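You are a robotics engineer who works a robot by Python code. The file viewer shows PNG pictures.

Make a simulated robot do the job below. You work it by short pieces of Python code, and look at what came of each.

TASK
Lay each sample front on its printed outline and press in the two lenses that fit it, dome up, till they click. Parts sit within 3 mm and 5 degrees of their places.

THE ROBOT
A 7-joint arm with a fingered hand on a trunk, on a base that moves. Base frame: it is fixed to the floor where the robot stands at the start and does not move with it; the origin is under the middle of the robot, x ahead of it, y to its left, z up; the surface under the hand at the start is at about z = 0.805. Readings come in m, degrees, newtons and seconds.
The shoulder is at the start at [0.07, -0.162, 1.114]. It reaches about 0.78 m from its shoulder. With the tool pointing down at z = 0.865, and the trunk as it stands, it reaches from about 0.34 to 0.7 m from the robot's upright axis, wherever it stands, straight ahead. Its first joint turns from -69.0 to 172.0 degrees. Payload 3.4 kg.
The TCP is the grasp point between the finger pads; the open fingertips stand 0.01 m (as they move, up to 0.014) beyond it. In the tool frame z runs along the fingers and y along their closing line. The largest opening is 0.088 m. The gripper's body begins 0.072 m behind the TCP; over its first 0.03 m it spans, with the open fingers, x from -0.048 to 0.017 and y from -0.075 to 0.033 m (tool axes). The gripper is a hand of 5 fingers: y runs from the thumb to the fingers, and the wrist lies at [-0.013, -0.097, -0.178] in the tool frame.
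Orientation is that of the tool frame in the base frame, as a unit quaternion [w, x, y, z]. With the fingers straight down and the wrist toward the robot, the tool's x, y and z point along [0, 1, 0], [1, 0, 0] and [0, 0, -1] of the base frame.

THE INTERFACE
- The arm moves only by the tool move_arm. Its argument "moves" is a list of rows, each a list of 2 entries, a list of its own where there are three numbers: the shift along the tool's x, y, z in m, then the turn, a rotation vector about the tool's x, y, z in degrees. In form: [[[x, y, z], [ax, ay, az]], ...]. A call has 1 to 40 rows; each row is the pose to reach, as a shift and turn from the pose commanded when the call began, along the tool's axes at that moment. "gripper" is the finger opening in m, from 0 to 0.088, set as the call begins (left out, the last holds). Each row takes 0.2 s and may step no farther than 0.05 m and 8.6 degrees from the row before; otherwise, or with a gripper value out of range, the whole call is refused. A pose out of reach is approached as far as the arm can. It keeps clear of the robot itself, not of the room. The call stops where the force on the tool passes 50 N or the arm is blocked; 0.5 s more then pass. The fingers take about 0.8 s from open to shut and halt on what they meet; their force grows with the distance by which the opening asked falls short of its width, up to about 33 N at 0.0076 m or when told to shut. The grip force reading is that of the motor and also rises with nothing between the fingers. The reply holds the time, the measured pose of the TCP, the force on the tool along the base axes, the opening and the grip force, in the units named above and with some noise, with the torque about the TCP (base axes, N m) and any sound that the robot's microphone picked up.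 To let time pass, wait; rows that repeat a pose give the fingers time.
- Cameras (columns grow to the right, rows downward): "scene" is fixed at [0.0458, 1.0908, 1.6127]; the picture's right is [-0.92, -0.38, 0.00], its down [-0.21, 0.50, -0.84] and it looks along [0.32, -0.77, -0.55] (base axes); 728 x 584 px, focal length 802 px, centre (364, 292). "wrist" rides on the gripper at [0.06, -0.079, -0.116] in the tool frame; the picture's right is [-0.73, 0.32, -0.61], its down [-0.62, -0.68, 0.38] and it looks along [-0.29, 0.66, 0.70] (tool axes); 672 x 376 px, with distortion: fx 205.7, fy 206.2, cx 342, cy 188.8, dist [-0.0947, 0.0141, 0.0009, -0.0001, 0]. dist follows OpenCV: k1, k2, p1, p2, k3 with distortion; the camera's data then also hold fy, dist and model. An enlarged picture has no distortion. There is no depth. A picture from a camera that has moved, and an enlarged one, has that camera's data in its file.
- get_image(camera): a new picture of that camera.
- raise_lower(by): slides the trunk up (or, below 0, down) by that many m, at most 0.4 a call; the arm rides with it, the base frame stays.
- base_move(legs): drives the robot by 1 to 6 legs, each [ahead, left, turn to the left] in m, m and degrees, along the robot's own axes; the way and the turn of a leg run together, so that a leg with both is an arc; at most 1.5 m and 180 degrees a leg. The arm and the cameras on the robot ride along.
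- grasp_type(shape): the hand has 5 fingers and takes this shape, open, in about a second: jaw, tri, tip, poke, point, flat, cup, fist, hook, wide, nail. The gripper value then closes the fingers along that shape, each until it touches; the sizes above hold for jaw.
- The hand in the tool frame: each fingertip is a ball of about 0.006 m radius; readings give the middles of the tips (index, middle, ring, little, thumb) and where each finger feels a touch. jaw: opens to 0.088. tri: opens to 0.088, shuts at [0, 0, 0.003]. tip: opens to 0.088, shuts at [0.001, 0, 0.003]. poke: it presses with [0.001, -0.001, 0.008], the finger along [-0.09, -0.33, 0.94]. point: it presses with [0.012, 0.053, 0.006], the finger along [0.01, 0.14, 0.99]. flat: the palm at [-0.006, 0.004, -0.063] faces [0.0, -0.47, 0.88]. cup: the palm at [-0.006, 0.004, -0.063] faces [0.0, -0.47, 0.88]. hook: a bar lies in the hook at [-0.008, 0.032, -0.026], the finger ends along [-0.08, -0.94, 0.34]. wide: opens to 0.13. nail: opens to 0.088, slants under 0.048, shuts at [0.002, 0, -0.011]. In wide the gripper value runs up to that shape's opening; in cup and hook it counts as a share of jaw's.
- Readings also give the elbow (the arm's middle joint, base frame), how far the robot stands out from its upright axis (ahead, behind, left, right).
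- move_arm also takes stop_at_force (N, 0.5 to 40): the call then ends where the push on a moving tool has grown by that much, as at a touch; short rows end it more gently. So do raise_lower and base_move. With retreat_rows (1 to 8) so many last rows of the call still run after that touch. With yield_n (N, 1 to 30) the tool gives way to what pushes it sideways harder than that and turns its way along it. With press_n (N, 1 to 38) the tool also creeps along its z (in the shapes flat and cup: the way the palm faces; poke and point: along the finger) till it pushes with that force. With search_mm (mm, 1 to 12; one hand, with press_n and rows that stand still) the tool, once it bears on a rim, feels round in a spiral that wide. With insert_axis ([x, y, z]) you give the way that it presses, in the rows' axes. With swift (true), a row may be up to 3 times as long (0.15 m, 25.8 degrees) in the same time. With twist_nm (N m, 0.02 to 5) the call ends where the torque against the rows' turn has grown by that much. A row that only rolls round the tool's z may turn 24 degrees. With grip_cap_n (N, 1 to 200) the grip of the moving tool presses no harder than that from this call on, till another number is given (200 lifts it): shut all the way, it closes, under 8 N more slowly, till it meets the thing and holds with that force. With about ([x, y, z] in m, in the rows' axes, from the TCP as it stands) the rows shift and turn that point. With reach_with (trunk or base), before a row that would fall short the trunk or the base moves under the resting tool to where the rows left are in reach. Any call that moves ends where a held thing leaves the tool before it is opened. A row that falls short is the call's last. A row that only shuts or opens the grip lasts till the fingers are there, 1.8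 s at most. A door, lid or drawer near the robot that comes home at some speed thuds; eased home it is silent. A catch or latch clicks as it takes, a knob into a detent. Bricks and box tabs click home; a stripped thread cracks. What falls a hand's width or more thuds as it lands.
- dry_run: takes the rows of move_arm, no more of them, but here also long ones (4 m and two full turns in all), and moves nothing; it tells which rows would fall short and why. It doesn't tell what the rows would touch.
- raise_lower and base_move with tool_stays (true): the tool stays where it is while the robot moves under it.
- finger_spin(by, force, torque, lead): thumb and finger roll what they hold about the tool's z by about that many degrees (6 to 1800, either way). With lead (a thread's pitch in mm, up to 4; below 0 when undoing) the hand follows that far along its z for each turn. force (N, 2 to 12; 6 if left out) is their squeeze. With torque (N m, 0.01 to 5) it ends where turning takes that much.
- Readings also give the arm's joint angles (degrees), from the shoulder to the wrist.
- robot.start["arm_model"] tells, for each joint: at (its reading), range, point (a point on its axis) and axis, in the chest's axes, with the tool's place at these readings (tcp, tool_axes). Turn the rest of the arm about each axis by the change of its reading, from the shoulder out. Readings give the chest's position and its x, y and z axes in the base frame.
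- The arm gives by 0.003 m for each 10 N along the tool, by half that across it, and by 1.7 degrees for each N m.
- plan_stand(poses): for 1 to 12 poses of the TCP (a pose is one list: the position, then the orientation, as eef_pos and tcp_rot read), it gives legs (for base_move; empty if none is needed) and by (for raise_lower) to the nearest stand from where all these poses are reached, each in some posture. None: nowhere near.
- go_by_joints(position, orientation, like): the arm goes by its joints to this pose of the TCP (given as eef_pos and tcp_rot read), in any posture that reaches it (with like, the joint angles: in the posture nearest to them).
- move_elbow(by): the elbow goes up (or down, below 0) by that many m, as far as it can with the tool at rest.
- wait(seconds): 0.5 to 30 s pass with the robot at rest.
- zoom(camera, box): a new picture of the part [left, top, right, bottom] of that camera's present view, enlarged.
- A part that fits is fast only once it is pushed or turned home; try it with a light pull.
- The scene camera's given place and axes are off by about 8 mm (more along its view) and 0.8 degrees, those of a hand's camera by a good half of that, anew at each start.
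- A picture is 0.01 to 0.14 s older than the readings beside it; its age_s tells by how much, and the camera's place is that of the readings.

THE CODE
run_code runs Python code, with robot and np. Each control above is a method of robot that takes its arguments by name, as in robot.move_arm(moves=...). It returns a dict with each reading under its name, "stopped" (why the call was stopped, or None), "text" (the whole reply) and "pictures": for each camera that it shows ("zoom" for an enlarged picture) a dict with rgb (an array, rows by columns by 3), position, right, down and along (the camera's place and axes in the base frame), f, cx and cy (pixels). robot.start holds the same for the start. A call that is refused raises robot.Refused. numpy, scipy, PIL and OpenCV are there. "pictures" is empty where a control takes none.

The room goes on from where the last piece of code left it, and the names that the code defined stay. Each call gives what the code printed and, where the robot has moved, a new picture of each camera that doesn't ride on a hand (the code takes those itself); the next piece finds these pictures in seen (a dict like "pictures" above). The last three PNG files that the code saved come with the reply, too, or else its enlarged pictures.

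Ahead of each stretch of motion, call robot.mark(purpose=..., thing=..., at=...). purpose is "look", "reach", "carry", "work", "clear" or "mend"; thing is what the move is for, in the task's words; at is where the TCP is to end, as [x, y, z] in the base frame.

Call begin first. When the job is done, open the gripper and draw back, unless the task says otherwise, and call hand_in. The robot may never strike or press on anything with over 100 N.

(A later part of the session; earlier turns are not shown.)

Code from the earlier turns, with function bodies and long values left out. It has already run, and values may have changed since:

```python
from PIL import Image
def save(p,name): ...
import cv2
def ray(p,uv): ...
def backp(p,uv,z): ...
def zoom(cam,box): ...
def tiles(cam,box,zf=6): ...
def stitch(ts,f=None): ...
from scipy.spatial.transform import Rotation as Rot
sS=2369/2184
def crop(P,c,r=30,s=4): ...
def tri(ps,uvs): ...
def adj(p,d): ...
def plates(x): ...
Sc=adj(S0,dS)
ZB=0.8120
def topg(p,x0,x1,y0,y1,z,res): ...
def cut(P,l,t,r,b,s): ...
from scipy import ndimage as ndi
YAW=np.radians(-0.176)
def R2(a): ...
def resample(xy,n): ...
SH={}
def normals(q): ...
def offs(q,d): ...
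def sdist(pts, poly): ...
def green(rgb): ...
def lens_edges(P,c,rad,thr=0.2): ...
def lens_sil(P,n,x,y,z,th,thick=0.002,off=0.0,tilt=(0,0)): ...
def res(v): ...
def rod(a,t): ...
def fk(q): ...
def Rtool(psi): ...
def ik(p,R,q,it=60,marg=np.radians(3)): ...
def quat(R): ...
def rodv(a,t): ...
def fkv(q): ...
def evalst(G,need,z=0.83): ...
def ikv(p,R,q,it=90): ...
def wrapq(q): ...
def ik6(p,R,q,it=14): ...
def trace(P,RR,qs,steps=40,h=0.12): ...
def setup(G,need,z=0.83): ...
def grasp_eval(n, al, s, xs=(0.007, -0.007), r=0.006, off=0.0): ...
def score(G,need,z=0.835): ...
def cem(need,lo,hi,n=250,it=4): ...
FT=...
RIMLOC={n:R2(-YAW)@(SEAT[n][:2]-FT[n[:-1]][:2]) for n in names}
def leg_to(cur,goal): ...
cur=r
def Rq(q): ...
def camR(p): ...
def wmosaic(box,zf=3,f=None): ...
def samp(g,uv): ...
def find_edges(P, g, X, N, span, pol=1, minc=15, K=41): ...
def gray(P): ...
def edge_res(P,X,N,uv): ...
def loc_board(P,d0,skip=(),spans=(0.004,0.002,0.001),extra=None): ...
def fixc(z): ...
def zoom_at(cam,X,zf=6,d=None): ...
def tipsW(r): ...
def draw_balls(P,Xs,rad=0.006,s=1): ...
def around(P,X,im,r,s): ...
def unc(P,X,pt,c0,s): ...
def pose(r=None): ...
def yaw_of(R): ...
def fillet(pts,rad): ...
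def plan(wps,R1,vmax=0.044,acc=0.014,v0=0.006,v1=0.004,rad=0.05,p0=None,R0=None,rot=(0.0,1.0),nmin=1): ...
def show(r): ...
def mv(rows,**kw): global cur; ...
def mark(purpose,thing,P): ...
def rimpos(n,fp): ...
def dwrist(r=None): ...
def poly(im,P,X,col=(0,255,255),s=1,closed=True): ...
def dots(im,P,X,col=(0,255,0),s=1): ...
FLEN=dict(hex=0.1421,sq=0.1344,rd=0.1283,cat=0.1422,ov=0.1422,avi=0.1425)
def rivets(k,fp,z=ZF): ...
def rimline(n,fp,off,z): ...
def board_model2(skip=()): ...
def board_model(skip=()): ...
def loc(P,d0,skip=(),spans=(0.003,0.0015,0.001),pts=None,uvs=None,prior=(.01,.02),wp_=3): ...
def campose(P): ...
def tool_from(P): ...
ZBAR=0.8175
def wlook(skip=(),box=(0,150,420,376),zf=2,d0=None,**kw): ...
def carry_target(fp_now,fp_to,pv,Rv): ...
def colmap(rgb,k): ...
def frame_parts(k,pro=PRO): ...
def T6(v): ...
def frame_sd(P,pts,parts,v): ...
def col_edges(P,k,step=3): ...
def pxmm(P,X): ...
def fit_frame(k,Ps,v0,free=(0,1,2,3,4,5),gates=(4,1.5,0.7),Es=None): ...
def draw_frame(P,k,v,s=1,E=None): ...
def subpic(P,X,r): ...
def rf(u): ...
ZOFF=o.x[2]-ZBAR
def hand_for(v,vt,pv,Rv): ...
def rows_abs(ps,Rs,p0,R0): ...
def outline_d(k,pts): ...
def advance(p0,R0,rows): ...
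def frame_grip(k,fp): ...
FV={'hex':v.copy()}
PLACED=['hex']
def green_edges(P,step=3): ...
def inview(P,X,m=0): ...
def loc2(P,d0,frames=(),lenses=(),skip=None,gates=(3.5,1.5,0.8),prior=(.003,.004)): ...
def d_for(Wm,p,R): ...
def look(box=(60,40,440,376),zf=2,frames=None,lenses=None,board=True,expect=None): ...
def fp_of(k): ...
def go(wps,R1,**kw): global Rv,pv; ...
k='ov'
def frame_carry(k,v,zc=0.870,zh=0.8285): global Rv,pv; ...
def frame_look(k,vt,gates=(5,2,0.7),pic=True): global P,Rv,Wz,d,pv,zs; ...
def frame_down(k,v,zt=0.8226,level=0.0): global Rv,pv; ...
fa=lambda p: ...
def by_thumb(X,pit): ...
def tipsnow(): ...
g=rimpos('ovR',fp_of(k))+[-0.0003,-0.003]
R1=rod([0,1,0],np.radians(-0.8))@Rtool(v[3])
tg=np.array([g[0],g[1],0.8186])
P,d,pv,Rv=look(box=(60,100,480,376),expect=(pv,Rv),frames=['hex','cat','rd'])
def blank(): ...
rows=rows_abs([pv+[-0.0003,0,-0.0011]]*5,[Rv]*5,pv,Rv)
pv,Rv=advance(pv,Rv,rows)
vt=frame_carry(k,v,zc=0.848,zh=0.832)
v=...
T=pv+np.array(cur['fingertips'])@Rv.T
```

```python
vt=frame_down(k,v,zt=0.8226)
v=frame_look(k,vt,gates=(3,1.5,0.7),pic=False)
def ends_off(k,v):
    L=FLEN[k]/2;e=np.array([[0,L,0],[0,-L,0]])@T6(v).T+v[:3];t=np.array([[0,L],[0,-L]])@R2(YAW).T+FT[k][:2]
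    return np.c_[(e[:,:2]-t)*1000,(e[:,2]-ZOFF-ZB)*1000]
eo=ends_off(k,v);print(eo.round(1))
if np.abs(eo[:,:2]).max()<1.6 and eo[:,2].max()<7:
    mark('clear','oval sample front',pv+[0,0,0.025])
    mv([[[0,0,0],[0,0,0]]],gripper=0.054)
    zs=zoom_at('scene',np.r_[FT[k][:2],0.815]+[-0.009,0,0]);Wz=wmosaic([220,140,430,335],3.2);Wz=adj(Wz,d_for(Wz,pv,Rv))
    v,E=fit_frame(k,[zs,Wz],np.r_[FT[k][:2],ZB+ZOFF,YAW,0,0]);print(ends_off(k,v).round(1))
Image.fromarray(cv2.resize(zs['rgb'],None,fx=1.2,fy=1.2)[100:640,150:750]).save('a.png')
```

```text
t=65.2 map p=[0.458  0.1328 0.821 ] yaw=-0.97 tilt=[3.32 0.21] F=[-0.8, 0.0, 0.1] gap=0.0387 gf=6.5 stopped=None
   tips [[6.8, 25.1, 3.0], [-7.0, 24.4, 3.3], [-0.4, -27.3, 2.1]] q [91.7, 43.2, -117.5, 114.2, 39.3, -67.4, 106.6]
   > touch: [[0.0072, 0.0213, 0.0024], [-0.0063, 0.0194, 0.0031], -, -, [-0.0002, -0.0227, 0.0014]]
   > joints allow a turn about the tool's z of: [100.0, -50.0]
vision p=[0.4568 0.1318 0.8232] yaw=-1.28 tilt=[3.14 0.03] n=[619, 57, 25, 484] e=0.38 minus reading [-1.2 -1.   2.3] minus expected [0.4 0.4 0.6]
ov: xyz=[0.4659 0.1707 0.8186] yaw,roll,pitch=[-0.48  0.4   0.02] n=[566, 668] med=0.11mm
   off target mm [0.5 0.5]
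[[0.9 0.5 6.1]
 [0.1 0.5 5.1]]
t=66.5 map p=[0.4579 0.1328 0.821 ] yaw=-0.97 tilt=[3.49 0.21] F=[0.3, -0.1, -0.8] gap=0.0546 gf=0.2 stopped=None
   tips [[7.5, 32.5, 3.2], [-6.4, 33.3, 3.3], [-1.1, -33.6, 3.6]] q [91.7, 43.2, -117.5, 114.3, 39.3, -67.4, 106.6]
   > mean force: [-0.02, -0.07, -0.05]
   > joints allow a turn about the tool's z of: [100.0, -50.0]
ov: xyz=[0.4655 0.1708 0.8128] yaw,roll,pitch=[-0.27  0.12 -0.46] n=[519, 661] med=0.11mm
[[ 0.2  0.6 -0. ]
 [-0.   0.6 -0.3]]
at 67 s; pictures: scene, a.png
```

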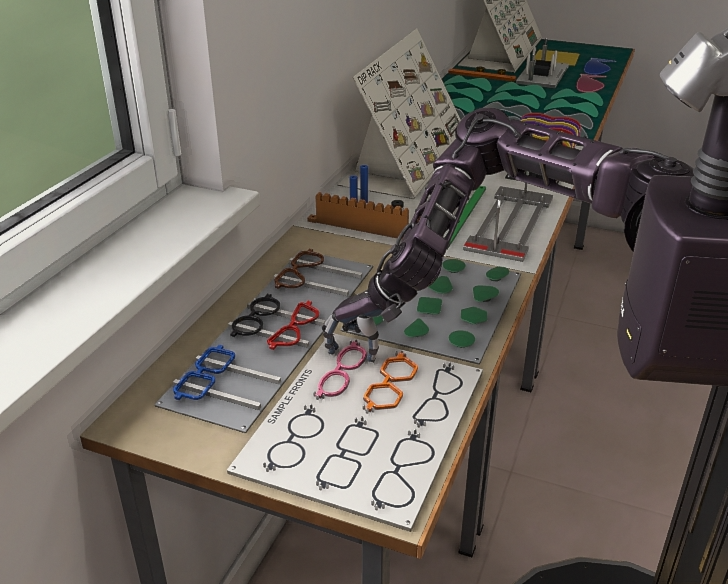

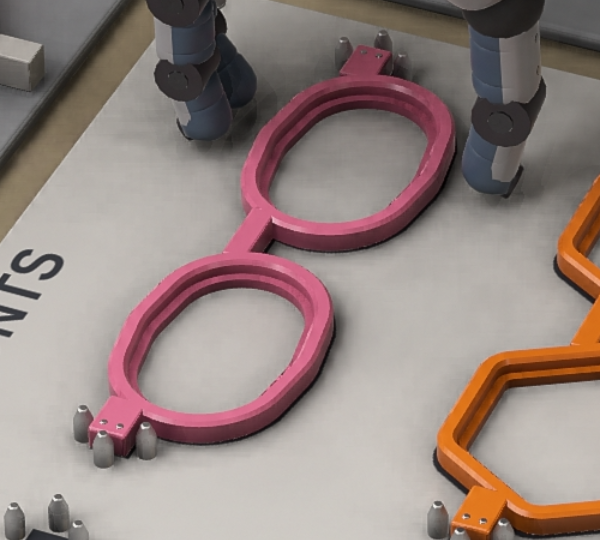

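```python
FV[k]=v.copy();FV[k][[2,4,5]]=[ZB+ZOFF,0,0];PLACED.append(k)
BARS=[backp(Sc,np.array(a)*sS,ZBAR)[0] for a in ((655,937),(770,797),(927,598),(1017,480),(1147,315),(1222,218))];print(np.round(BARS,4))
BY=np.array([b[1]-0.004 for b in BARS])
def frame_sdf(k):
    xs=np.arange(-0.07,0.05,0.0002);ys=np.arange(-0.10,0.10,0.0002);X,Y=np.meshgrid(xs,ys,indexing='ij');m=np.zeros(X.shape,np.uint8)
    L=FLEN[k]/2+0.0026
    for q in [offs(SH[k+s_],0.0044)+RIMLOC[k+s_] for s_ in 'LR']+[np.array([[-0.0035,-.012],[0.0022,-.012],[0.0022,.012],[-0.0035,.012]])]+[np.array([[-.0044,s_*L],[.0044,s_*L],[.0044,s_*(L-.012)],[-.0044,s_*(L-.012)]]) for s_ in (1,-1)]:
        cv2.fillPoly(m,[np.round(np.c_[(q[:,1]+0.10)/0.0002,(q[:,0]+0.07)/0.0002]).astype(np.int32)],1)
    D=ndi.gaussian_filter(ndi.distance_transform_edt(m==0)*0.0002,2)
    return lambda p:ndi.map_coordinates(D,[(p[...,0]+0.07)/0.0002,(p[...,1]+0.10)/0.0002],order=1,mode='nearest')
CAND={}
for k in ('avi','sq','rd','cat'):
    sdf=frame_sdf(k);fp=fp_of(k);com=np.array([RIMLOC[k+'L'][0]*0.85,0]);L=FLEN[k]/2
    pins=np.array([[a,s_*b] for s_ in (1,-1) for a,b in ((.0075,L),(-.0075,L),(0,L+.006))]);out=[]
    for al in range(-40,46,2):
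        u=np.array([np.cos(np.radians(al)),np.sin(np.radians(al))]);w=np.array([-u[1],u[0]])
        for y0 in np.arange(-0.045,0.0451,0.001):
            c0=np.array([com[0],y0]);C=[];A=[];ok=True
            for s_,sg in ((0,-1),(0.007,1),(-0.007,1)):
                t=np.arange(0.055,-0.01,-0.0003)*sg;pp=c0+s_*w+t[:,None]*u;D=sdf(pp);i=np.argmax(D<0.0056)
                if D[i]>=0.0056 or i==0: ok=False;break
                c=pp[i];gr=np.array([sdf(np.array([c+e]))[0]-sdf(np.array([c-e]))[0] for e in (np.array([4e-4,0]),np.array([0,4e-4]))]);gr/=np.linalg.norm(gr)
                C.append(c);A.append(np.degrees(np.arcsin(gr@w)))
                if sg<0 and abs(c[1])<0.008 and k!='avi': ok=False;break
            if not ok: continue
            C=np.array(C);O=C+np.array([-1,1,1])[:,None]*u*0.005
            Wd=np.vstack([C,O])@R2(fp[2]).T+fp[:2];bar=np.abs(Wd[:,1,None]-BY).min(1)
            bt,bf=bar[[0,3]].min(),bar[[1,2,4,5]].min();pc=np.linalg.norm(np.vstack([C,O])[:,None]-pins,axis=2).min()
            if pc<0.0105 or bt<0.0092 or bf<0.0088: continue
            lev=abs((c0-com)@w);cost=abs(A[0])+abs(A[1]+A[2])/2+0.3*max(0,abs(A[1]-A[2])/2-15)+lev*400+abs((C[1]-C[2])@u)*1500
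            out.append((cost,al,y0,np.round(A),lev,(C@u),bt,bf,pc,c0+u*((C[0]@u+(C[1]+C[2])@u/2)/2-c0@u),((C[1]+C[2])/2-C[0])@u-0.0112,C))
    out.sort(key=lambda a:a[0]);CAND[k]=out;print(k);seen_=[]
    for o_ in out:
        if any(abs(o_[1]-a)<9 and abs(o_[2]-b)<0.008 for a,b in seen_): continue
        seen_.append(o_[1:3]);print(f'  cost {o_[0]:.0f} al {o_[1]} y0 {o_[2]*1000:.0f} normals {o_[3]} lever {o_[4]*1000:.0f} dfing {(o_[5][1]-o_[5][2])*1000:.1f} bar {o_[6]*1000:.1f},{o_[7]*1000:.1f} pin {o_[8]*1000:.0f} width {o_[10]*1000:.0f}',(o_[11]*1000).round(0).tolist())
        if len(seen_)>5:break
blank()
```

```text
[[ 0.54    0.2973  0.8175]
 [ 0.5383  0.2321  0.8175]
 [ 0.5376  0.1301  0.8175]
 [ 0.538   0.0636  0.8175]
 [ 0.5373 -0.0389  0.8175]
 [ 0.5374 -0.1046  0.8175]]
avi
  cost 8 al 0 y0 0 normals [  0. -37.  35.] lever 0 dfing -0.3 bar 31.1,24.2 pin 65 width 15 [[-9.0, 0.0], [17.0, 7.0], [17.0, -7.0]]
  cost 17 al 44 y0 -28 normals [  8.  19. -18.] lever 20 dfing -0.0 bar 24.4,23.1 pin 34 width 65 [[-40.0, -59.0], [10.0, -1.0], [20.0, -12.0]]
  cost 23 al -40 y0 29 normals [ -7.  25. -16.] lever 22 dfing -1.2 bar 26.0,16.7 pin 36 width 64 [[-41.0, 57.0], [21.0, 14.0], [13.0, 3.0]]
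  cost 25 al -30 y0 -43 normals [  9.  16. -15.] lever 37 dfing -0.3 bar 9.9,17.4 pin 11 width 55 [[-39.0, -25.0], [22.0, -52.0], [15.0, -64.0]]
  cost 26 al 6 y0 45 normals [  6.  10. -14.] lever 45 dfing 0.6 bar 9.5,9.9 pin 21 width 56 [[-45.0, 41.0], [21.0, 55.0], [22.0, 41.0]]
  cost 28 al 34 y0 -26 normals [ 16.  19. -23.] lever 22 dfing 0.0 bar 15.8,19.4 pin 42 width 62 [[-44.0, -51.0], [13.0, -4.0], [21.0, -15.0]]
sq
  cost 10 al 0 y0 -21 normals [ 0.  9. -6.] lever 21 dfing 0.0 bar 14.3,9.8 pin 42 width 50 [[-40.0, -21.0], [21.0, -14.0], [21.0, -28.0]]
  cost 19 al 0 y0 44 normals [0. 2. 0.] lever 44 dfing 0.0 bar 14.0,9.5 pin 21 width 50 [[-40.0, 44.0], [22.0, 51.0], [22.0, 37.0]]
  cost 26 al 10 y0 -19 normals [ 10.  24. -10.] lever 19 dfing -0.3 bar 9.8,16.8 pin 48 width 50 [[-40.0, -25.0], [19.0, -7.0], [21.0, -21.0]]
  cost 30 al -10 y0 -16 normals [ 7. 20.  6.] lever 16 dfing -2.7 bar 25.0,8.8 pin 41 width 50 [[-39.0, -11.0], [21.0, -14.0], [21.0, -28.0]]
  cost 30 al -12 y0 11 normals [-12.  -1.   4.] lever 11 dfing 8.1 bar 11.1,15.5 pin 57 width 46 [[-40.0, 18.0], [21.0, 12.0], [10.0, 0.0]]
  cost 32 al 42 y0 -28 normals [ 17.  21. -28.] lever 21 dfing 0.3 bar 20.4,25.5 pin 33 width 63 [[-39.0, -56.0], [11.0, -1.0], [21.0, -12.0]]
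rd
  cost 11 al -38 y0 30 normals [ -1.  11. -12.] lever 24 dfing 0.3 bar 20.4,13.7 pin 31 width 53 [[-35.0, 51.0], [20.0, 17.0], [11.0, 7.0]]
  cost 11 al 42 y0 -30 normals [ -0.  12. -15.] lever 22 dfing -0.3 bar 17.7,19.9 pin 28 width 53 [[-34.0, -53.0], [9.0, -5.0], [19.0, -15.0]]
  cost 12 al 30 y0 -31 normals [ -1.  13. -13.] lever 27 dfing 0.0 bar 12.5,13.2 pin 34 width 53 [[-37.0, -48.0], [14.0, -10.0], [21.0, -22.0]]
  cost 15 al 32 y0 32 normals [  2.  13. -10.] lever 27 dfing 0.3 bar 16.8,11.0 pin 12 width 53 [[-37.0, 14.0], [14.0, 54.0], [21.0, 42.0]]
  cost 17 al -28 y0 28 normals [ -3.  13. -17.] lever 25 dfing 1.2 bar 13.6,10.4 pin 37 width 52 [[-39.0, 45.0], [21.0, 21.0], [13.0, 9.0]]
  cost 30 al 42 y0 -38 normals [ -5.   3. -23.] lever 28 dfing 2.4 bar 21.8,14.1 pin 23 width 52 [[-30.0, -57.0], [13.0, -9.0], [21.0, -21.0]]
cat
  cost 28 al -30 y0 25 normals [-13.  19. -13.] lever 22 dfing -1.8 bar 12.2,10.3 pin 41 width 47 [[-37.0, 43.0], [15.0, 21.0], [10.0, 7.0]]
  cost 31 al 34 y0 -27 normals [ 12.  11. -21.] lever 22 dfing 2.7 bar 11.5,14.9 pin 37 width 48 [[-36.0, -47.0], [10.0, -8.0], [15.0, -21.0]]
  cost 33 al 44 y0 -32 normals [  1.   1. -31.] lever 23 dfing 4.8 bar 19.9,15.1 pin 28 width 49 [[-31.0, -56.0], [9.0, -7.0], [16.0, -21.0]]
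  cost 35 al -40 y0 28 normals [-9. 28. -5.] lever 21 dfing -3.3 bar 20.5,11.8 pin 33 width 49 [[-34.0, 51.0], [15.0, 19.0], [9.0, 6.0]]
  cost 44 al -32 y0 -42 normals [-2. 40. -9.] lever 36 dfing -6.3 bar 11.4,15.0 pin 12 width 53 [[-35.0, -24.0], [20.0, -51.0], [18.0, -66.0]]
  cost 45 al -6 y0 11 normals [-33.  -5.   6.] lever 11 dfing 5.4 bar 16.9,15.0 pin 56 width 29 [[-29.0, 13.0], [14.0, 16.0], [8.0, 2.0]]
at 67 s; pictures: n.png
```

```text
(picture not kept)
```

```python
BY=np.array([c_+s_*0.033 for c_ in (0.2643,0.0951,-0.0741) for s_ in (1,-1)])
def search(k,bt_min=0.0092,bf_min=0.0088,als=range(-40,46,2)):
    sdf=frame_sdf(k);fp=fp_of(k);com=np.array([RIMLOC[k+'L'][0]*0.85,0]);L=FLEN[k]/2
    pins=np.array([[a,s_*b] for s_ in (1,-1) for a,b in ((.0075,L),(-.0075,L),(0,L+.006))]);out=[]
    for al in als:
        u=np.array([np.cos(np.radians(al)),np.sin(np.radians(al))]);w=np.array([-u[1],u[0]])
        for y0 in np.arange(-0.045,0.0451,0.001):
            c0=np.array([com[0],y0]);C=[];A=[];ok=True
            for s_,sg in ((0,-1),(0.007,1),(-0.007,1)):
                t=np.arange(0.055,-0.01,-0.0003)*sg;pp=c0+s_*w+t[:,None]*u;D=sdf(pp);i=np.argmax(D<0.0056)
                if D[i]>=0.0056 or i==0: ok=False;break
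                c=pp[i];gr=np.array([sdf(np.array([c+e]))[0]-sdf(np.array([c-e]))[0] for e in (np.array([4e-4,0]),np.array([0,4e-4]))]);gr/=np.linalg.norm(gr)
                C.append(c);A.append(np.degrees(np.arcsin(gr@w)))
                if sg<0 and abs(c[1])<0.008 and k!='avi': ok=False;break
            if not ok: continue
            C=np.array(C);O=C+np.array([-1,1,1])[:,None]*u*0.005
            Wd=np.vstack([C,O])@R2(fp[2]).T+fp[:2];bar=np.abs(Wd[:,1,None]-BY).min(1)
            bt,bf=bar[[0,3]].min(),bar[[1,2,4,5]].min();pc=np.linalg.norm(np.vstack([C,O])[:,None]-pins,axis=2).min()
            if pc<0.0105 or bt<bt_min or bf<bf_min: continue
            lev=abs((c0-com)@w);cost=abs(A[0])+abs(A[1]+A[2])/2+0.3*max(0,abs(A[1]-A[2])/2-15)+lev*400+abs((C[1]-C[2])@u)*1500
            out.append((cost,al,y0,np.round(A),lev,(C@u),bt,bf,pc,c0+u*((C[0]@u+(C[1]+C[2])@u/2)/2-c0@u),((C[1]+C[2])/2-C[0])@u-0.0112,C))
    out.sort(key=lambda a:a[0]);print(k);seen_=[];res_=[]
    for o_ in out:
        if any(abs(o_[1]-a)<7 and abs(o_[2]-b)<0.008 for a,b in seen_): continue
        seen_.append(o_[1:3]);res_.append(o_);print(f'  cost {o_[0]:.0f} al {o_[1]} y0 {o_[2]*1000:.0f} normals {o_[3]} lever {o_[4]*1000:.0f} dfing {(o_[5][1]-o_[5][2])*1000:.1f} bar {o_[6]*1000:.1f},{o_[7]*1000:.1f} pin {o_[8]*1000:.0f} width {o_[10]*1000:.0f}',(o_[11]*1000).round(0).tolist())
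        if len(seen_)>4:break
    return res_
for k in ('avi','sq','rd','cat'): CAND[k]=search(k)
c2=search('cat',0.008,0.0)
sdf=frame_sdf('avi');print([(x_,round(outline_d('avi',np.array([[x_/1000,0]]))[0,0]*1000,1)) for x_ in (-8,-9,-10,-11,-12,-14)])
blank()
```

```text
avi
  cost 8 al 0 y0 0 normals [  0. -37.  35.] lever 0 dfing -0.3 bar 32.9,25.9 pin 65 width 15 [[-9.0, 0.0], [17.0, 7.0], [17.0, -7.0]]
  cost 17 al 44 y0 -28 normals [  8.  19. -18.] lever 20 dfing -0.0 bar 25.9,21.5 pin 34 width 65 [[-40.0, -59.0], [10.0, -1.0], [20.0, -12.0]]
  cost 23 al -40 y0 29 normals [ -7.  25. -16.] lever 22 dfing -1.2 bar 24.2,18.5 pin 36 width 64 [[-41.0, 57.0], [21.0, 14.0], [13.0, 3.0]]
  cost 25 al -8 y0 1 normals [ -8. -38.  35.] lever 1 dfing -5.7 bar 31.0,22.6 pin 63 width 15 [[-9.0, 1.0], [15.0, 5.0], [19.0, -10.0]]
  cost 26 al 8 y0 -1 normals [  8. -40.  42.] lever 1 dfing 5.7 bar 31.2,22.5 pin 63 width 15 [[-9.0, -1.0], [19.0, 10.0], [15.0, -5.0]]
sq
  cost 16 al 4 y0 -20 normals [ 4. 11. -4.] lever 20 dfing 0.0 bar 9.5,9.6 pin 44 width 50 [[-40.0, -22.0], [20.0, -11.0], [21.0, -25.0]]
  cost 22 al -8 y0 19 normals [ -8.   8. -20.] lever 19 dfing 0.0 bar 9.7,9.6 pin 47 width 50 [[-40.0, 24.0], [21.0, 22.0], [19.0, 8.0]]
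  cost 29 al -4 y0 -16 normals [ 7. 19.  4.] lever 16 dfing -2.1 bar 18.5,9.3 pin 44 width 50 [[-40.0, -14.0], [20.0, -11.0], [22.0, -25.0]]
  cost 30 al -12 y0 11 normals [-12.  -1.   4.] lever 11 dfing 8.1 bar 15.0,19.5 pin 57 width 46 [[-40.0, 18.0], [21.0, 12.0], [10.0, 0.0]]
  cost 32 al 42 y0 -28 normals [ 17.  21. -28.] lever 21 dfing 0.3 bar 23.6,22.8 pin 33 width 63 [[-39.0, -56.0], [11.0, -1.0], [21.0, -12.0]]
rd
  cost 11 al -38 y0 30 normals [ -1.  11. -12.] lever 24 dfing 0.3 bar 18.3,15.7 pin 31 width 53 [[-35.0, 51.0], [20.0, 17.0], [11.0, 7.0]]
  cost 11 al 42 y0 -30 normals [ -0.  12. -15.] lever 22 dfing -0.3 bar 20.1,17.5 pin 28 width 53 [[-34.0, -53.0], [9.0, -5.0], [19.0, -15.0]]
  cost 12 al 30 y0 -31 normals [ -1.  13. -13.] lever 27 dfing 0.0 bar 14.9,10.7 pin 34 width 53 [[-37.0, -48.0], [14.0, -10.0], [21.0, -22.0]]
  cost 12 al -28 y0 32 normals [ -0.  15. -15.] lever 28 dfing -0.3 bar 14.7,9.0 pin 34 width 52 [[-38.0, 48.0], [22.0, 24.0], [16.0, 12.0]]
  cost 13 al -32 y0 -32 normals [  1.  15. -13.] lever 27 dfing -0.3 bar 18.9,9.1 pin 12 width 53 [[-37.0, -14.0], [21.0, -42.0], [14.0, -54.0]]
cat
  cost 28 al -30 y0 25 normals [-13.  19. -13.] lever 22 dfing -1.8 bar 10.1,12.4 pin 41 width 47 [[-37.0, 43.0], [15.0, 21.0], [10.0, 7.0]]
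  cost 30 al -38 y0 26 normals [-8. 25. -4.] lever 20 dfing -2.4 bar 16.0,14.7 pin 36 width 49 [[-36.0, 49.0], [15.0, 18.0], [8.0, 6.0]]
  cost 31 al 34 y0 -27 normals [ 12.  11. -21.] lever 22 dfing 2.7 bar 14.0,12.5 pin 37 width 48 [[-36.0, -47.0], [10.0, -8.0], [15.0, -21.0]]
  cost 31 al 42 y0 -31 normals [ -1.   3. -29.] lever 23 dfing 4.5 bar 20.9,12.5 pin 30 width 49 [[-32.0, -54.0], [9.0, -7.0], [15.0, -21.0]]
  cost 42 al 34 y0 42 normals [  1.  11. -40.] lever 35 dfing 5.7 bar 9.5,19.0 pin 11 width 53 [[-34.0, 23.0], [18.0, 67.0], [21.0, 52.0]]
cat
  cost 15 al -10 y0 36 normals [ 1.  2. -1.] lever 35 dfing -0.0 bar 8.8,5.0 pin 34 width 45 [[-38.0, 42.0], [18.0, 39.0], [16.0, 25.0]]
  cost 16 al 12 y0 -36 normals [ 1.  0. -1.] lever 35 dfing 0.6 bar 9.4,3.7 pin 35 width 45 [[-38.0, -43.0], [16.0, -24.0], [18.0, -38.0]]
  cost 23 al -18 y0 33 normals [-1.  7.  5.] lever 31 dfing -2.1 bar 10.4,0.3 pin 40 width 46 [[-38.0, 43.0], [17.0, 33.0], [15.0, 19.0]]
  cost 27 al 20 y0 -35 normals [ 1. -9. -9.] lever 33 dfing 2.4 bar 12.8,0.5 pin 39 width 45 [[-37.0, -46.0], [15.0, -20.0], [18.0, -34.0]]
  cost 27 al -28 y0 32 normals [-2. 15.  2.] lever 28 dfing -4.2 bar 14.9,5.2 pin 37 width 47 [[-36.0, 48.0], [17.0, 28.0], [14.0, 13.0]]
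[(-8, np.float64(7.3)), (-9, np.float64(7.7)), (-10, np.float64(8.2)), (-11, np.float64(8.7)), (-12, np.float64(9.2)), (-14, np.float64(10.3))]
at 67 s; pictures: n.png
```

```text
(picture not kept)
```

```python
stand=[(-0.0672,0.1415,14.84,0)]
for k,al,c in (('avi',0,(0.004,0)),('sq',2,(-0.0095,-0.019)),('rd',30,(-0.0094,-0.0318)),('rd',-34,(-0.0094,0.0318)),('rd',-32,(-0.0094,-0.0318)),('cat',36,(-0.011,-0.03)),('cat',-32,(-0.011,0.028)),('cat',-10,(-0.01,0.036))):
    a=fp_of(k)[:2]+np.array(c);b=FT[k][:2]+np.array(c)
    s,w,el=score(stand,[(a[0],a[1],al),(b[0],b[1],al)],z=0.825);print(k,al,s.round(0),w[0].round(0).tolist())
blank()
```

```text
avi 0 [[43.  9.]] [[82.0, 45.0, -103.0, 46.0, 83.0, -38.0, 25.0], [107.0, -12.0, -129.0, 108.0, 65.0, -72.0, 143.0]]
sq 2 [[11. 14.]] [[80.0, -3.0, -101.0, 13.0, 74.0, -47.0, 40.0], [105.0, -2.0, -131.0, 104.0, 60.0, -67.0, 131.0]]
rd 30 [[43. 28.]] [[83.0, 36.0, -104.0, 47.0, 102.0, -36.0, -7.0], [95.0, 17.0, -119.0, 94.0, 50.0, -50.0, 85.0]]
rd -34 [[20.  3.]] [[87.0, 11.0, -122.0, 35.0, 76.0, -61.0, 86.0], [94.0, -19.0, -131.0, 52.0, 87.0, -78.0, 123.0]]
rd -32 [[23.  9.]] [[90.0, 23.0, -124.0, 48.0, 73.0, -57.0, 88.0], [102.0, -8.0, -135.0, 75.0, 85.0, -72.0, 132.0]]
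cat 36 [[43. -3.]] [[84.0, 51.0, -104.0, 80.0, 81.0, -35.0, 14.0], [107.0, 38.0, -146.0, 147.0, 14.0, -64.0, 114.0]]
cat -32 [[15. -3.]] [[97.0, 23.0, -128.0, 76.0, 66.0, -66.0, 112.0], [109.0, -1.0, -134.0, 127.0, 74.0, -81.0, 175.0]]
cat -10 [[22.  5.]] [[93.0, 31.0, -119.0, 82.0, 55.0, -59.0, 94.0], [112.0, -2.0, -139.0, 133.0, 58.0, -75.0, 167.0]]
at 67 s; pictures: n.png
```

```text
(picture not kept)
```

```python
GRIP={'avi':(0.0,np.array([0.004,0.0]),0.015),'sq':(2.0,np.array([-0.0095,-0.019]),0.050),'rd':(31.0,RIMLOC['rdR'].copy(),0.053)}
FN=dict(hex='hexagonal',ov='oval',avi='aviator',sq='square',rd='round',cat='cat-eye')
ZG=0.8238
def grip_pose(k):
    al,c,w=GRIP[k];fp=fp_of(k);R=Rtool(fp[2]+np.radians(al));R=R@rod([1,0,0],np.radians(-0.6))
    return np.r_[fp[:2]+R2(fp[2])@c,ZG],R
def frame_reach(k,zc=0.868,first=()):
    global pv,Rv,P,d
    tg,R1=grip_pose(k);mark('reach',FN[k]+' sample front',tg)
    wps=list(first)+[[pv[0],pv[1],zc],[tg[0],tg[1],zc],tg+[0,0,0.003]]
    kw=dict(v0=0.009,acc=0.010,v1=0.003,rad=0.03,rot=(0.05,0.8))
    dr=robot.dry_run(moves=plan(wps,R1,p0=pv,R0=Rv,**kw))
    if not dr['text'].startswith('every row'): print(dr['text']);return False
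    go(wps,R1,gripper=float(GRIP[k][2]+0.012),**kw)
    P,d,pv,Rv=look(expect=(pv,Rv),board=pv[1]>0.05);print('   to go',((tg-pv)*1000).round(1));return True
print(np.degrees(Rot.from_matrix(grip_pose('avi')[1]@Rtool(fp_of('avi')[2]).T).as_rotvec()))
go([pv+[0,0,0.022]],Rv,v0=0.006,acc=0.004,v1=0.008)
k='avi';frame_reach(k)
T=pv+np.array(cur['fingertips'])@Rv.T;print('tips in frame coords',((T[[0,1,4]]-FV[k][:3])@T6(FV[k])*1000).round(1))
zs=zoom_at('scene',pv+[0,0,-0.005]);Image.fromarray(draw_balls(zs,T[[0,1,4]],s=1.5)[150:700,200:900]).save('a.png')
```

```text
[-0.00144181 -0.59999827  0.        ]
t=67.7 map p=[0.4564 0.1301 0.843 ] yaw=-0.97 tilt=[3.49 0.21] F=[0.1, -0.4, 0.2] gap=0.0546 gf=0.1 stopped=None
   tips [[7.5, 32.5, 3.2], [-6.4, 33.3, 3.3], [-1.1, -33.6, 3.6]] q [95.7, 44.0, -117.6, 116.4, 42.8, -68.4, 105.6]
   > joints allow a turn about the tool's z of: [100.0, -50.0]
t=70.4 map p=[ 0.6704 -0.0745  0.8248] yaw=0.32 tilt=[ 0.25 -0.73] F=[0.7, -0.4, 0.7] gap=0.0253 gf=0.0 stopped=None
   tips [[6.7, 18.7, 4.3], [-7.3, 19.1, 2.6], [0.4, -19.5, 2.8]] q [85.2, 43.5, -111.1, 45.5, 89.7, -34.4, 24.4]
   > joints allow a turn about the tool's z of: [50.0, 0.0]
vision p=[ 0.6661 -0.0731  0.8269] yaw=0.51 tilt=[ 0.23 -0.84] n=[396, 340] e=0.51 minus reading [-4.3  1.4  2. ] minus expected [0.8 0.9 0.1]
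   to go [-0.8 -0.9 -3.1]
tips in frame coords [[ 23.5   7.8   4.4]
 [ 24.   -6.2   6. ]
 [-14.7   1.1   5.3]]
at 70 s; pictures: scene, a.png
```

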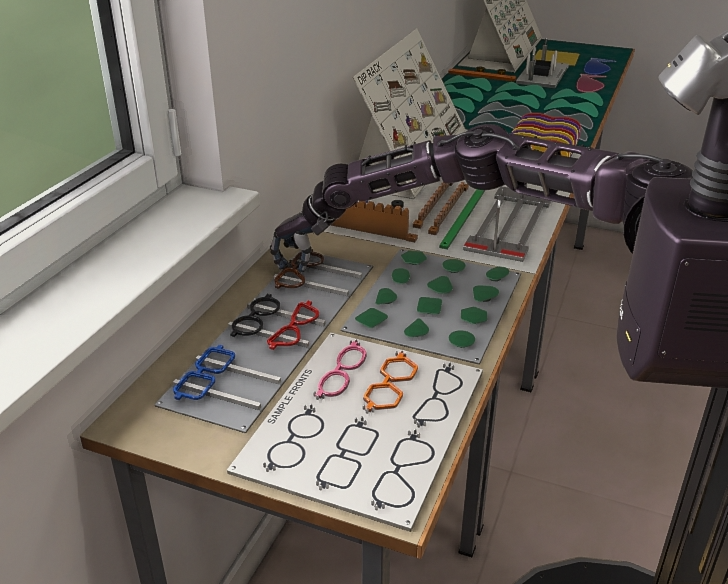

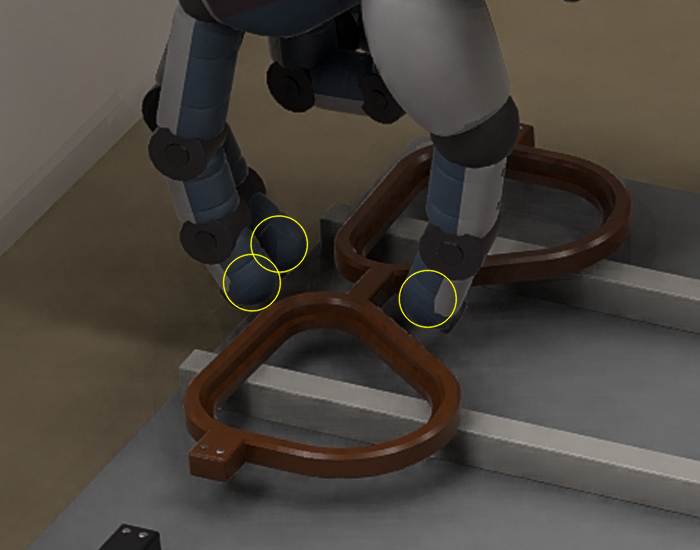

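```python
def frame_close(k,cap=6,dz=0.0,dxy=(0,0),n=6):
    global pv,Rv,P,d,zs,Wz
    tg,R1=grip_pose(k);tg=tg+[dxy[0],dxy[1],dz]
    rows=rows_abs([tg]*n,[R1]*n,pv,Rv);mv(rows,gripper=0.0,grip_cap_n=cap);pv,Rv=advance(pv,Rv,rows)
    P,d,pv,Rv=look(expect=(pv,Rv),board=pv[1]>0.05,frames=[f for f in FV if f!=k])
    zs=zoom_at('scene',FV[k][:3]+[-0.009,0,0]);Wz=adj(wmosaic([220,140,430,335],3.2),d)
    v,E=fit_frame(k,[zs,Wz],FV[k])
    T=pv+np.array(cur['fingertips'])@Rv.T;print('tips in frame coords',((T[[0,1,4]]-v[:3])@T6(v)*1000).round(1).tolist())
    return v
v=frame_close(k,5,dz=-0.0007,dxy=(0.0005,0))
Image.fromarray(draw_frame(zs,k,v,1.2)[100:640,150:750]).save('a.png');save(Wz,'b.png')
```

```text
t=72.0 map p=[ 0.6681 -0.0739  0.82  ] yaw=-0.32 tilt=[-0.24 -0.4 ] F=[0.8, -0.9, 1.0] gap=0.0095 gf=5.1 stopped=None
   tips [[7.6, 9.6, 4.4], [-7.3, 11.6, 4.3], [0.5, -12.3, 3.0]] q [85.2, 42.6, -113.2, 44.9, 90.0, -33.7, 25.9]
   > mean force: [-0.08, -0.28, 0.02]
   > touch: [[0.0099, 0.0083, 0.0035], [-0.0101, 0.0089, 0.0028], -, -, [0.0001, -0.0081, 0.0032]]
   > joints allow a turn about the tool's z of: [50.0, 0.0]
vision p=[ 0.6654 -0.0734  0.822 ] yaw=-0.25 tilt=[-0.18 -0.64] n=[394] e=0.46 minus reading [-2.7  0.5  1.9] minus expected [-0.4  0.7 -1.1]
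avi: xyz=[ 0.6611 -0.0737  0.819 ] yaw,roll,pitch=[1.57 0.31 1.69] n=[350, 679] med=0.12mm
tips in frame coords [[14.2, 7.5, -1.0], [15.7, -7.5, -0.7], [-7.9, 1.1, -0.4]]
at 72 s; pictures: scene, a.png, b.png
```

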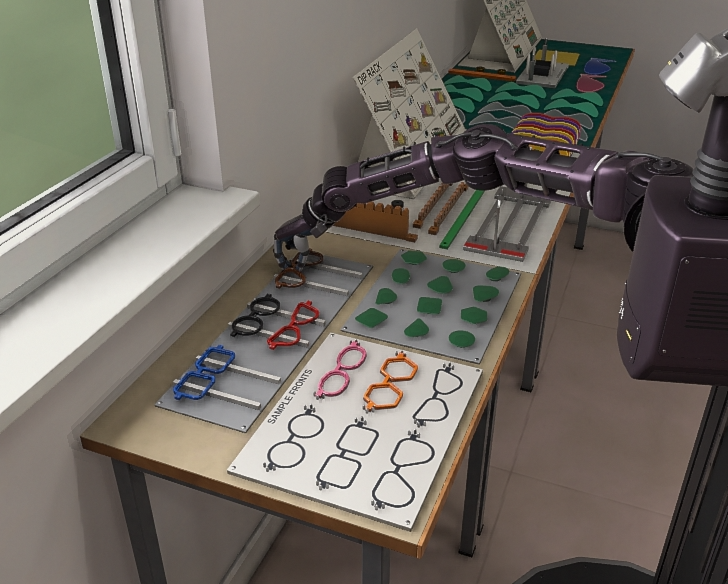

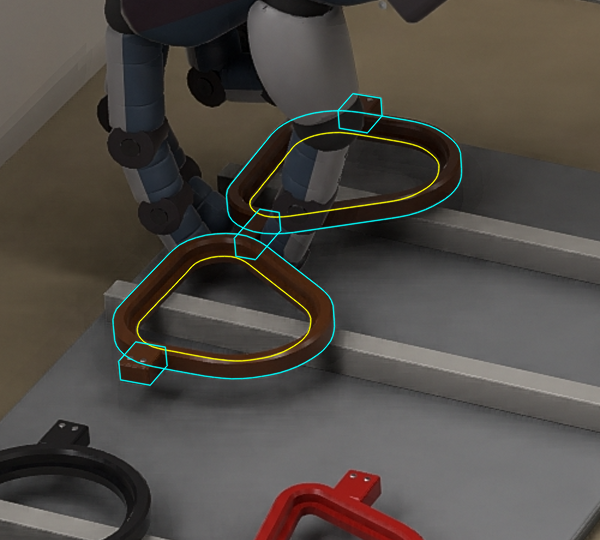

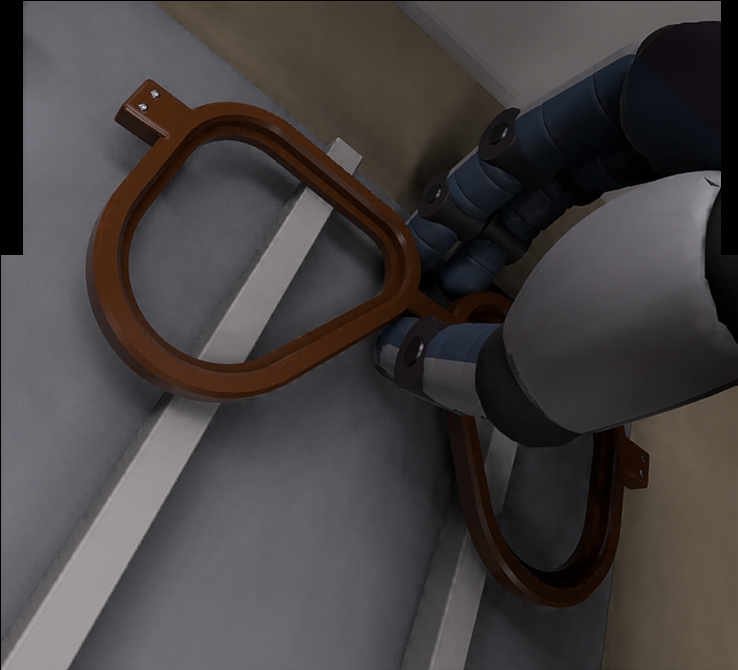

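```python
mark('carry',FN[k]+' sample front',[FT[k][0]+0.004,FT[k][1],0.8235])
vt=frame_carry(k,v,zc=0.866,zh=0.830)
if vt is not None:
    v=frame_look(k,vt,gates=(8,4,2,0.7))
    T=pv+np.array(cur['fingertips'])@Rv.T;print('tips in frame coords',((T[[0,1,4]]-v[:3])@T6(v)*1000).round(1).tolist())
```

```text
t=76.2 map p=[0.3107 0.339  0.8328] yaw=-2.11 tilt=[0.24 0.08] F=[-1.4, 0.9, -0.7] gap=0.0092 gf=4.9 stopped=None
   tips [[7.6, 9.6, 4.4], [-6.5, 10.8, 2.9], [0.5, -12.3, 3.0]] q [101.6, -7.3, -121.8, 107.3, 63.2, -80.8, 139.0]
   > touch: [[0.0104, 0.0071, 0.0039], [-0.0095, 0.0092, 0.0035], -, -, [0.0005, -0.0081, 0.0029]]
   > joints allow a turn about the tool's z of: [40.0, -190.0]
vision p=[0.3106 0.3393 0.8354] yaw=-2.04 tilt=[0.14 0.06] n=[31, 748] e=0.14 minus reading [-0.1  0.3  2.6] minus expected [ 3.5 -0.6  2.5]
avi: xyz=[0.3065 0.3389 0.8317] yaw,roll,pitch=[-1.05  1.28  2.16] n=[505, 429] med=0.18mm
   off target mm [ 3.7 -0.8]
tips in frame coords [[13.8, 7.9, -0.3], [14.7, -6.1, 1.5], [-8.2, 1.3, 0.4]]
at 76 s; pictures: scene, a.png
```

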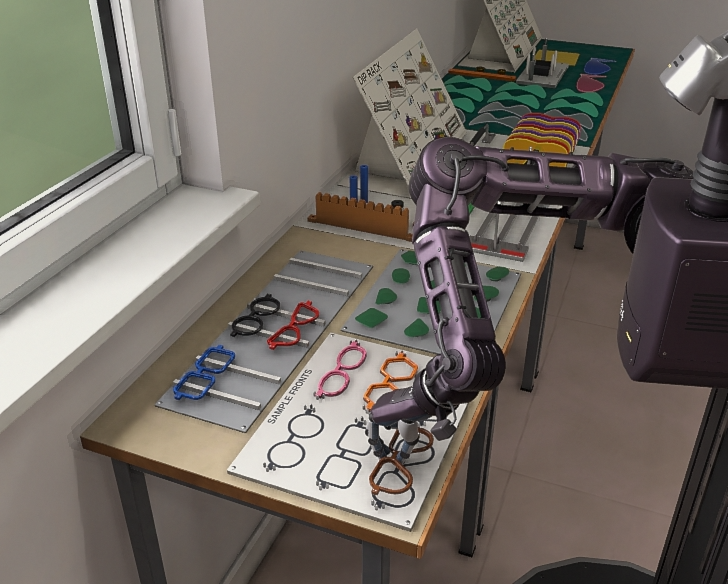

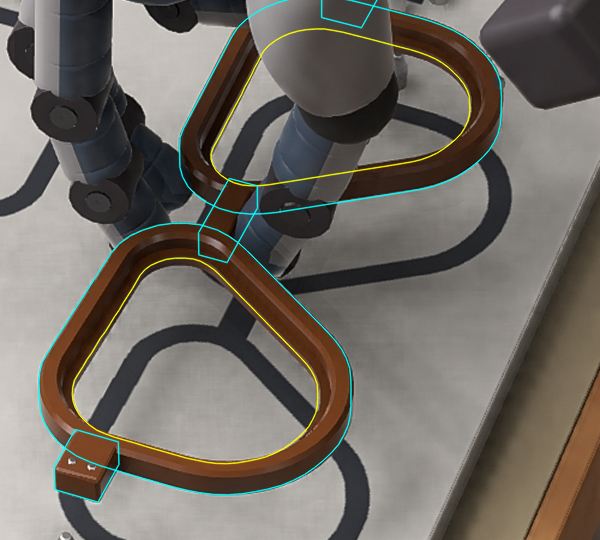

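```python
def frame_down(k,v,zt=0.8226,level=0.0):
    global pv,Rv
    va=v.copy();va[:2]=FT[k][:2];va[3]=YAW;va[4]=0;va[5]=v[5]*(1-level);va[2]=min(v[2],0.8262)
    pa,Ra=hand_for(v,va,pv,Rv);zs_=np.interp([0,0.25,0.6,0.88,1],[0,1],[pa[2],zt])
    ps_=[np.r_[pa[:2],z_] for z_ in zs_]
    rows=rows_abs(ps_,[Ra]*5,pv,Rv);dr=robot.dry_run(moves=rows)
    if not dr['text'].startswith('every row'): print(dr['text']);return None
    mv(rows);pv,Rv=advance(pv,Rv,rows);va[2]+=zt-pa[2];return va
vt=frame_down(k,v,zt=0.8230)
if vt is not None:
    v=frame_look(k,vt,gates=(3,1.5,0.7));print(ends_off(k,v).round(1))
```

```text
t=77.6 map p=[0.307  0.341  0.8206] yaw=-1.13 tilt=[-0.97  0.17] F=[-0.1, -0.2, 0.1] gap=0.0092 gf=4.5 stopped=None
   tips [[7.6, 9.6, 4.4], [-6.5, 10.8, 2.9], [0.5, -12.3, 3.0]] q [100.0, -8.5, -122.8, 106.0, 62.4, -80.7, 138.3]
   > touch: [[0.0104, 0.0071, 0.0045], [-0.0106, 0.0089, 0.0031], -, -, [-0.0007, -0.0078, 0.0026]]
   > joints allow a turn about the tool's z of: [40.0, -190.0]
vision p=[0.3068 0.3407 0.8233] yaw=-1.04 tilt=[-0.98  0.14] n=[20, 731] e=0.16 minus reading [-0.2 -0.3  2.8] minus expected [-0.1  0.4  0.3]
avi: xyz=[0.303  0.3399 0.8193] yaw,roll,pitch=[-0.69  0.22  3.26] n=[405, 471] med=0.19mm
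   off target mm [0.2 0.2]
[[ 0.9  0.2  6.5]
 [-0.4  0.2  6. ]]
at 78 s; pictures: scene, a.png
```

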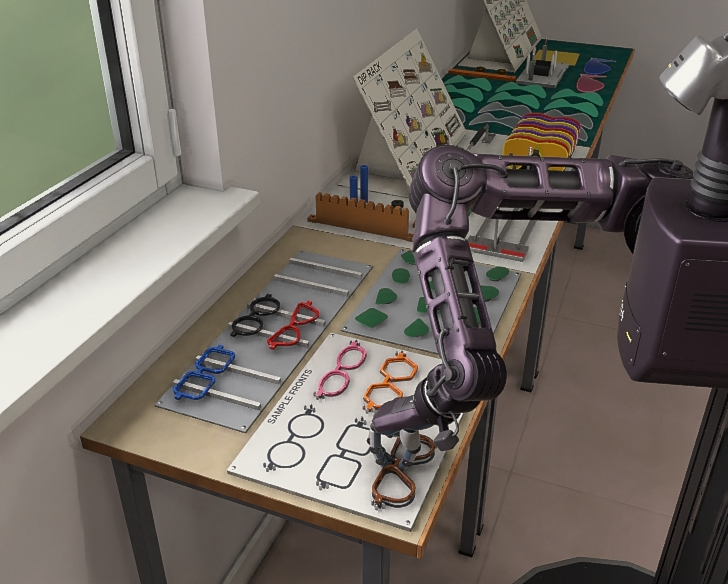

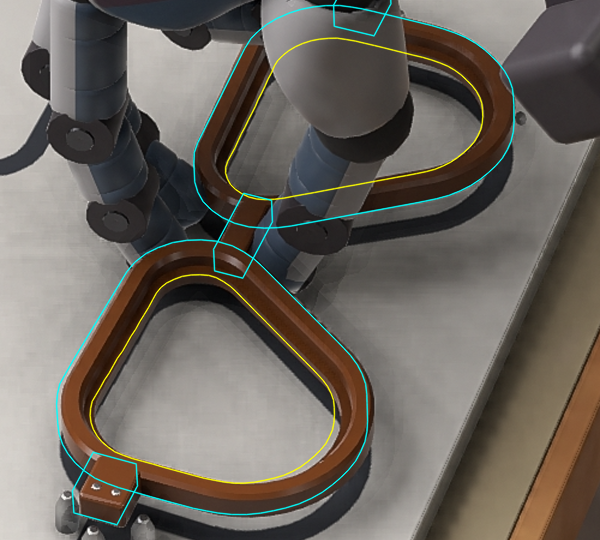

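```python
def frame_release(k,op):
    global zs,Wz,pv,Rv
    mark('clear',FN[k]+' sample front',pv+[0,0,0.022])
    mv([[[0,0,0],[0,0,0]]],gripper=float(op))
    zs=zoom_at('scene',np.r_[FT[k][:2],0.815]+[-0.009,0,0]);Wz=wmosaic([220,140,430,335],3.2);Wz=adj(Wz,d_for(Wz,pv,Rv))
    v,E=fit_frame(k,[zs,Wz],np.r_[FT[k][:2],ZB+ZOFF,YAW,0,0]);print(ends_off(k,v).round(1))
    Image.fromarray(cv2.resize(zs['rgb'],None,fx=0.9,fy=0.9)).save('a.png');return v
v=frame_release(k,0.030)
```

```text
t=79.3 map p=[0.3069 0.3414 0.8204] yaw=-0.97 tilt=[-0.89  0.09] F=[0.0, -0.6, 0.5] gap=0.0286 gf=0.3 stopped=None
   tips [[7.3, 20.8, 4.0], [-7.5, 20.4, 2.7], [0.0, -21.9, 2.8]] q [100.0, -8.6, -122.8, 105.9, 62.4, -80.7, 138.2]
   > mean force: [0.09, -0.25, -0.22]
   > joints allow a turn about the tool's z of: [40.0, -190.0]
avi: xyz=[0.3031 0.3383 0.811 ] yaw,roll,pitch=[-0.45 -0.43  0.21] n=[550, 419] med=0.20mm
[[ 0.6 -1.4 -2.5]
 [-0.1 -1.4 -1.5]]
at 79 s; pictures: scene, a.png
```

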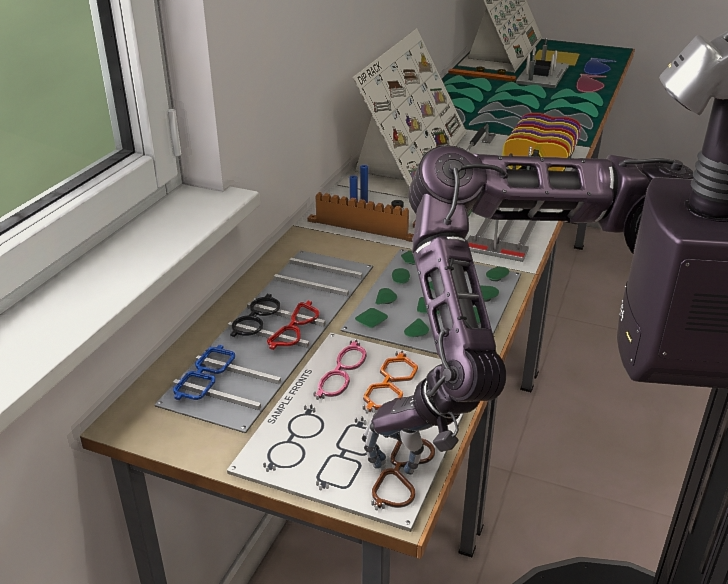

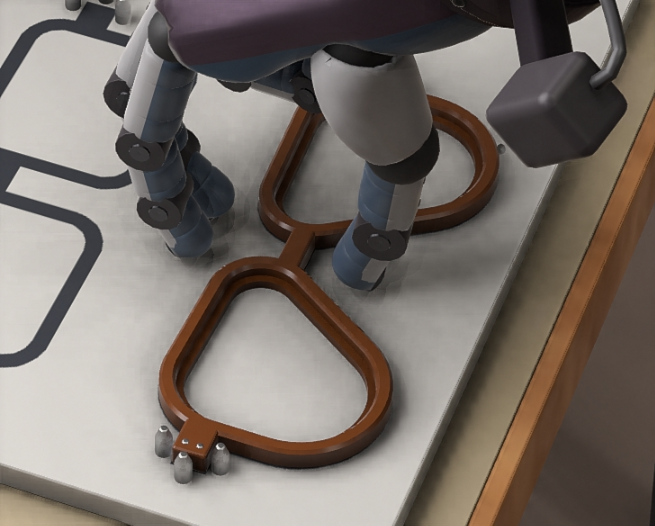

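```python
def settle_fit(k):
    zs=zoom_at('scene',np.r_[FT[k][:2],0.815]+[-0.009,0,0])
    FV[k],E=fit_frame(k,[zs],np.r_[FT[k][:2],ZB+ZOFF,YAW,0,0],free=(0,1,3),gates=(2.5,1.2,0.7));print('   off target mm',((FV[k][:2]-FT[k][:2])*1000).round(1))
    if k not in PLACED: PLACED.append(k)
settle_fit('avi')
ZG=0.8243
k='sq';ok=frame_reach(k)
T=pv+np.array(cur['fingertips'])@Rv.T;print('tips in frame coords',((T[[0,1,4]]-FV[k][:3])@T6(FV[k])*1000).round(1).tolist(),T[[0,1,4],1])
zs=zoom_at('scene',pv+[0,0,-0.005]);Image.fromarray(draw_balls(zs,T[[0,1,4]],s=1.2)[100:640,150:750]).save('a.png')
```

```text
avi: xyz=[0.3024 0.3404 0.813 ] yaw,roll,pitch=[-0.16  0.    0.  ] n=[517] med=0.11mm
   off target mm [-0.4  0.7]
t=82.6 map p=[0.6535 0.2433 0.8254] yaw=3.89 tilt=[-0.22 -0.57] F=[0.8, 0.0, 5.0] gap=0.0645 gf=5.2 stopped=None
   tips [[7.2, 37.3, 4.1], [-7.9, 37.6, 2.6], [0.2, -37.9, 3.0]] q [80.2, -2.9, -106.7, 13.0, 80.5, -44.8, 38.4]
   > touch: [-, [-0.0093, 0.0376, 0.0097], -, -, [-0.0041, -0.043, 0.0094]]
   > joints allow a turn about the tool's z of: [0.0, -20.0]
vision p=[0.6503 0.2428 0.8273] yaw=3.94 tilt=[-0.19 -0.7 ] n=[90, 315, 0] e=0.37 minus reading [-3.2 -0.5  1.9] minus expected [-2.2 -2.9 -0. ]
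   to go [ 2.2  2.9 -3. ]
tips in frame coords [[25.3, -13.4, 5.1], [26.1, -28.5, 6.7], [-49.7, -22.8, 5.3]] [0.25253025 0.23749163 0.24038836]
at 83 s; pictures: scene, a.png
```

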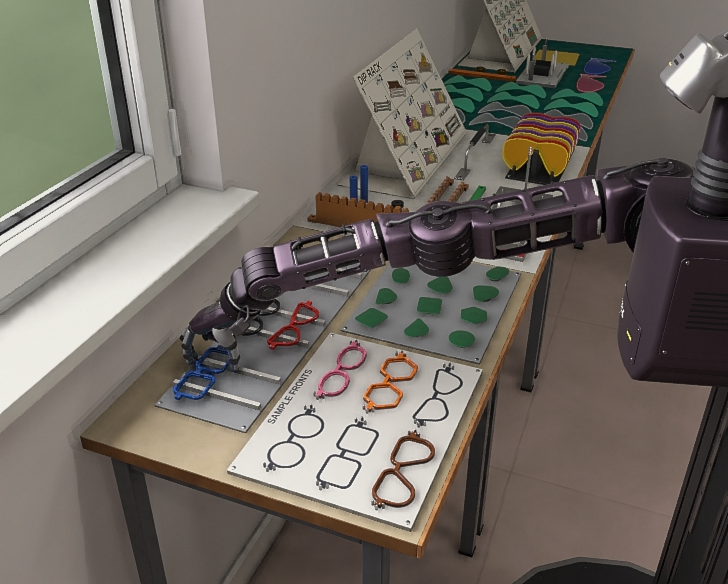

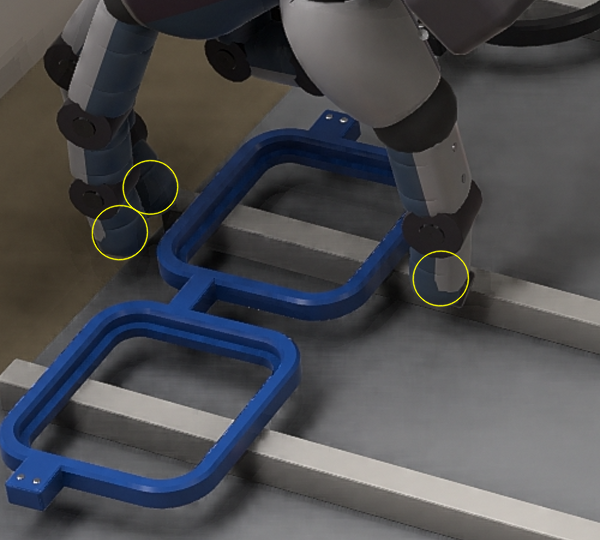

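```python
tg,R1=grip_pose(k);tg=tg+[0,0.0012,0]
ps_=[np.r_[tg[:2],pv[2]],np.r_[tg[:2],pv[2]-0.001]]+[tg]*4
rows=rows_abs(ps_,[R1]*6,pv,Rv);dr=robot.dry_run(moves=rows);print(dr['text'])
if dr['text'].startswith('every row'):
    mv(rows[:3]);pv,Rv=advance(pv,Rv,rows[:3])
    P,d,pv,Rv=look(expect=(pv,Rv),board=False);print('to go',((tg-pv)*1000).round(1))
    T=pv+np.array(cur['fingertips'])@Rv.T;print('tips in frame coords',((T[[0,1,4]]-FV[k][:3])@T6(FV[k])*1000).round(1).tolist(),T[[0,1,4],1])
    zs=zoom_at('scene',pv+[0,0,-0.005]);Image.fromarray(draw_balls(zs,T[[0,1,4]],s=1.2)[100:640,150:750]).save('a.png')
```

```text
would fall short: row 1, 2, 3, 4, 5, 6 (row 1: the arm is stretched; short by 0.005 m and 0.0 degrees; the last pose is in reach with the trunk moved by -0.05 m; with reach_with the robot looks for a place from which the rows are in reach)
fingertips at the last pose, as now bent (base frame): [[0.693, 0.261, 0.816], [0.695, 0.246, 0.817], [0.651, 0.23, 0.867], [0.651, 0.22, 0.872], [0.618, 0.249, 0.816]]
at 83 s; pictures: scene
```

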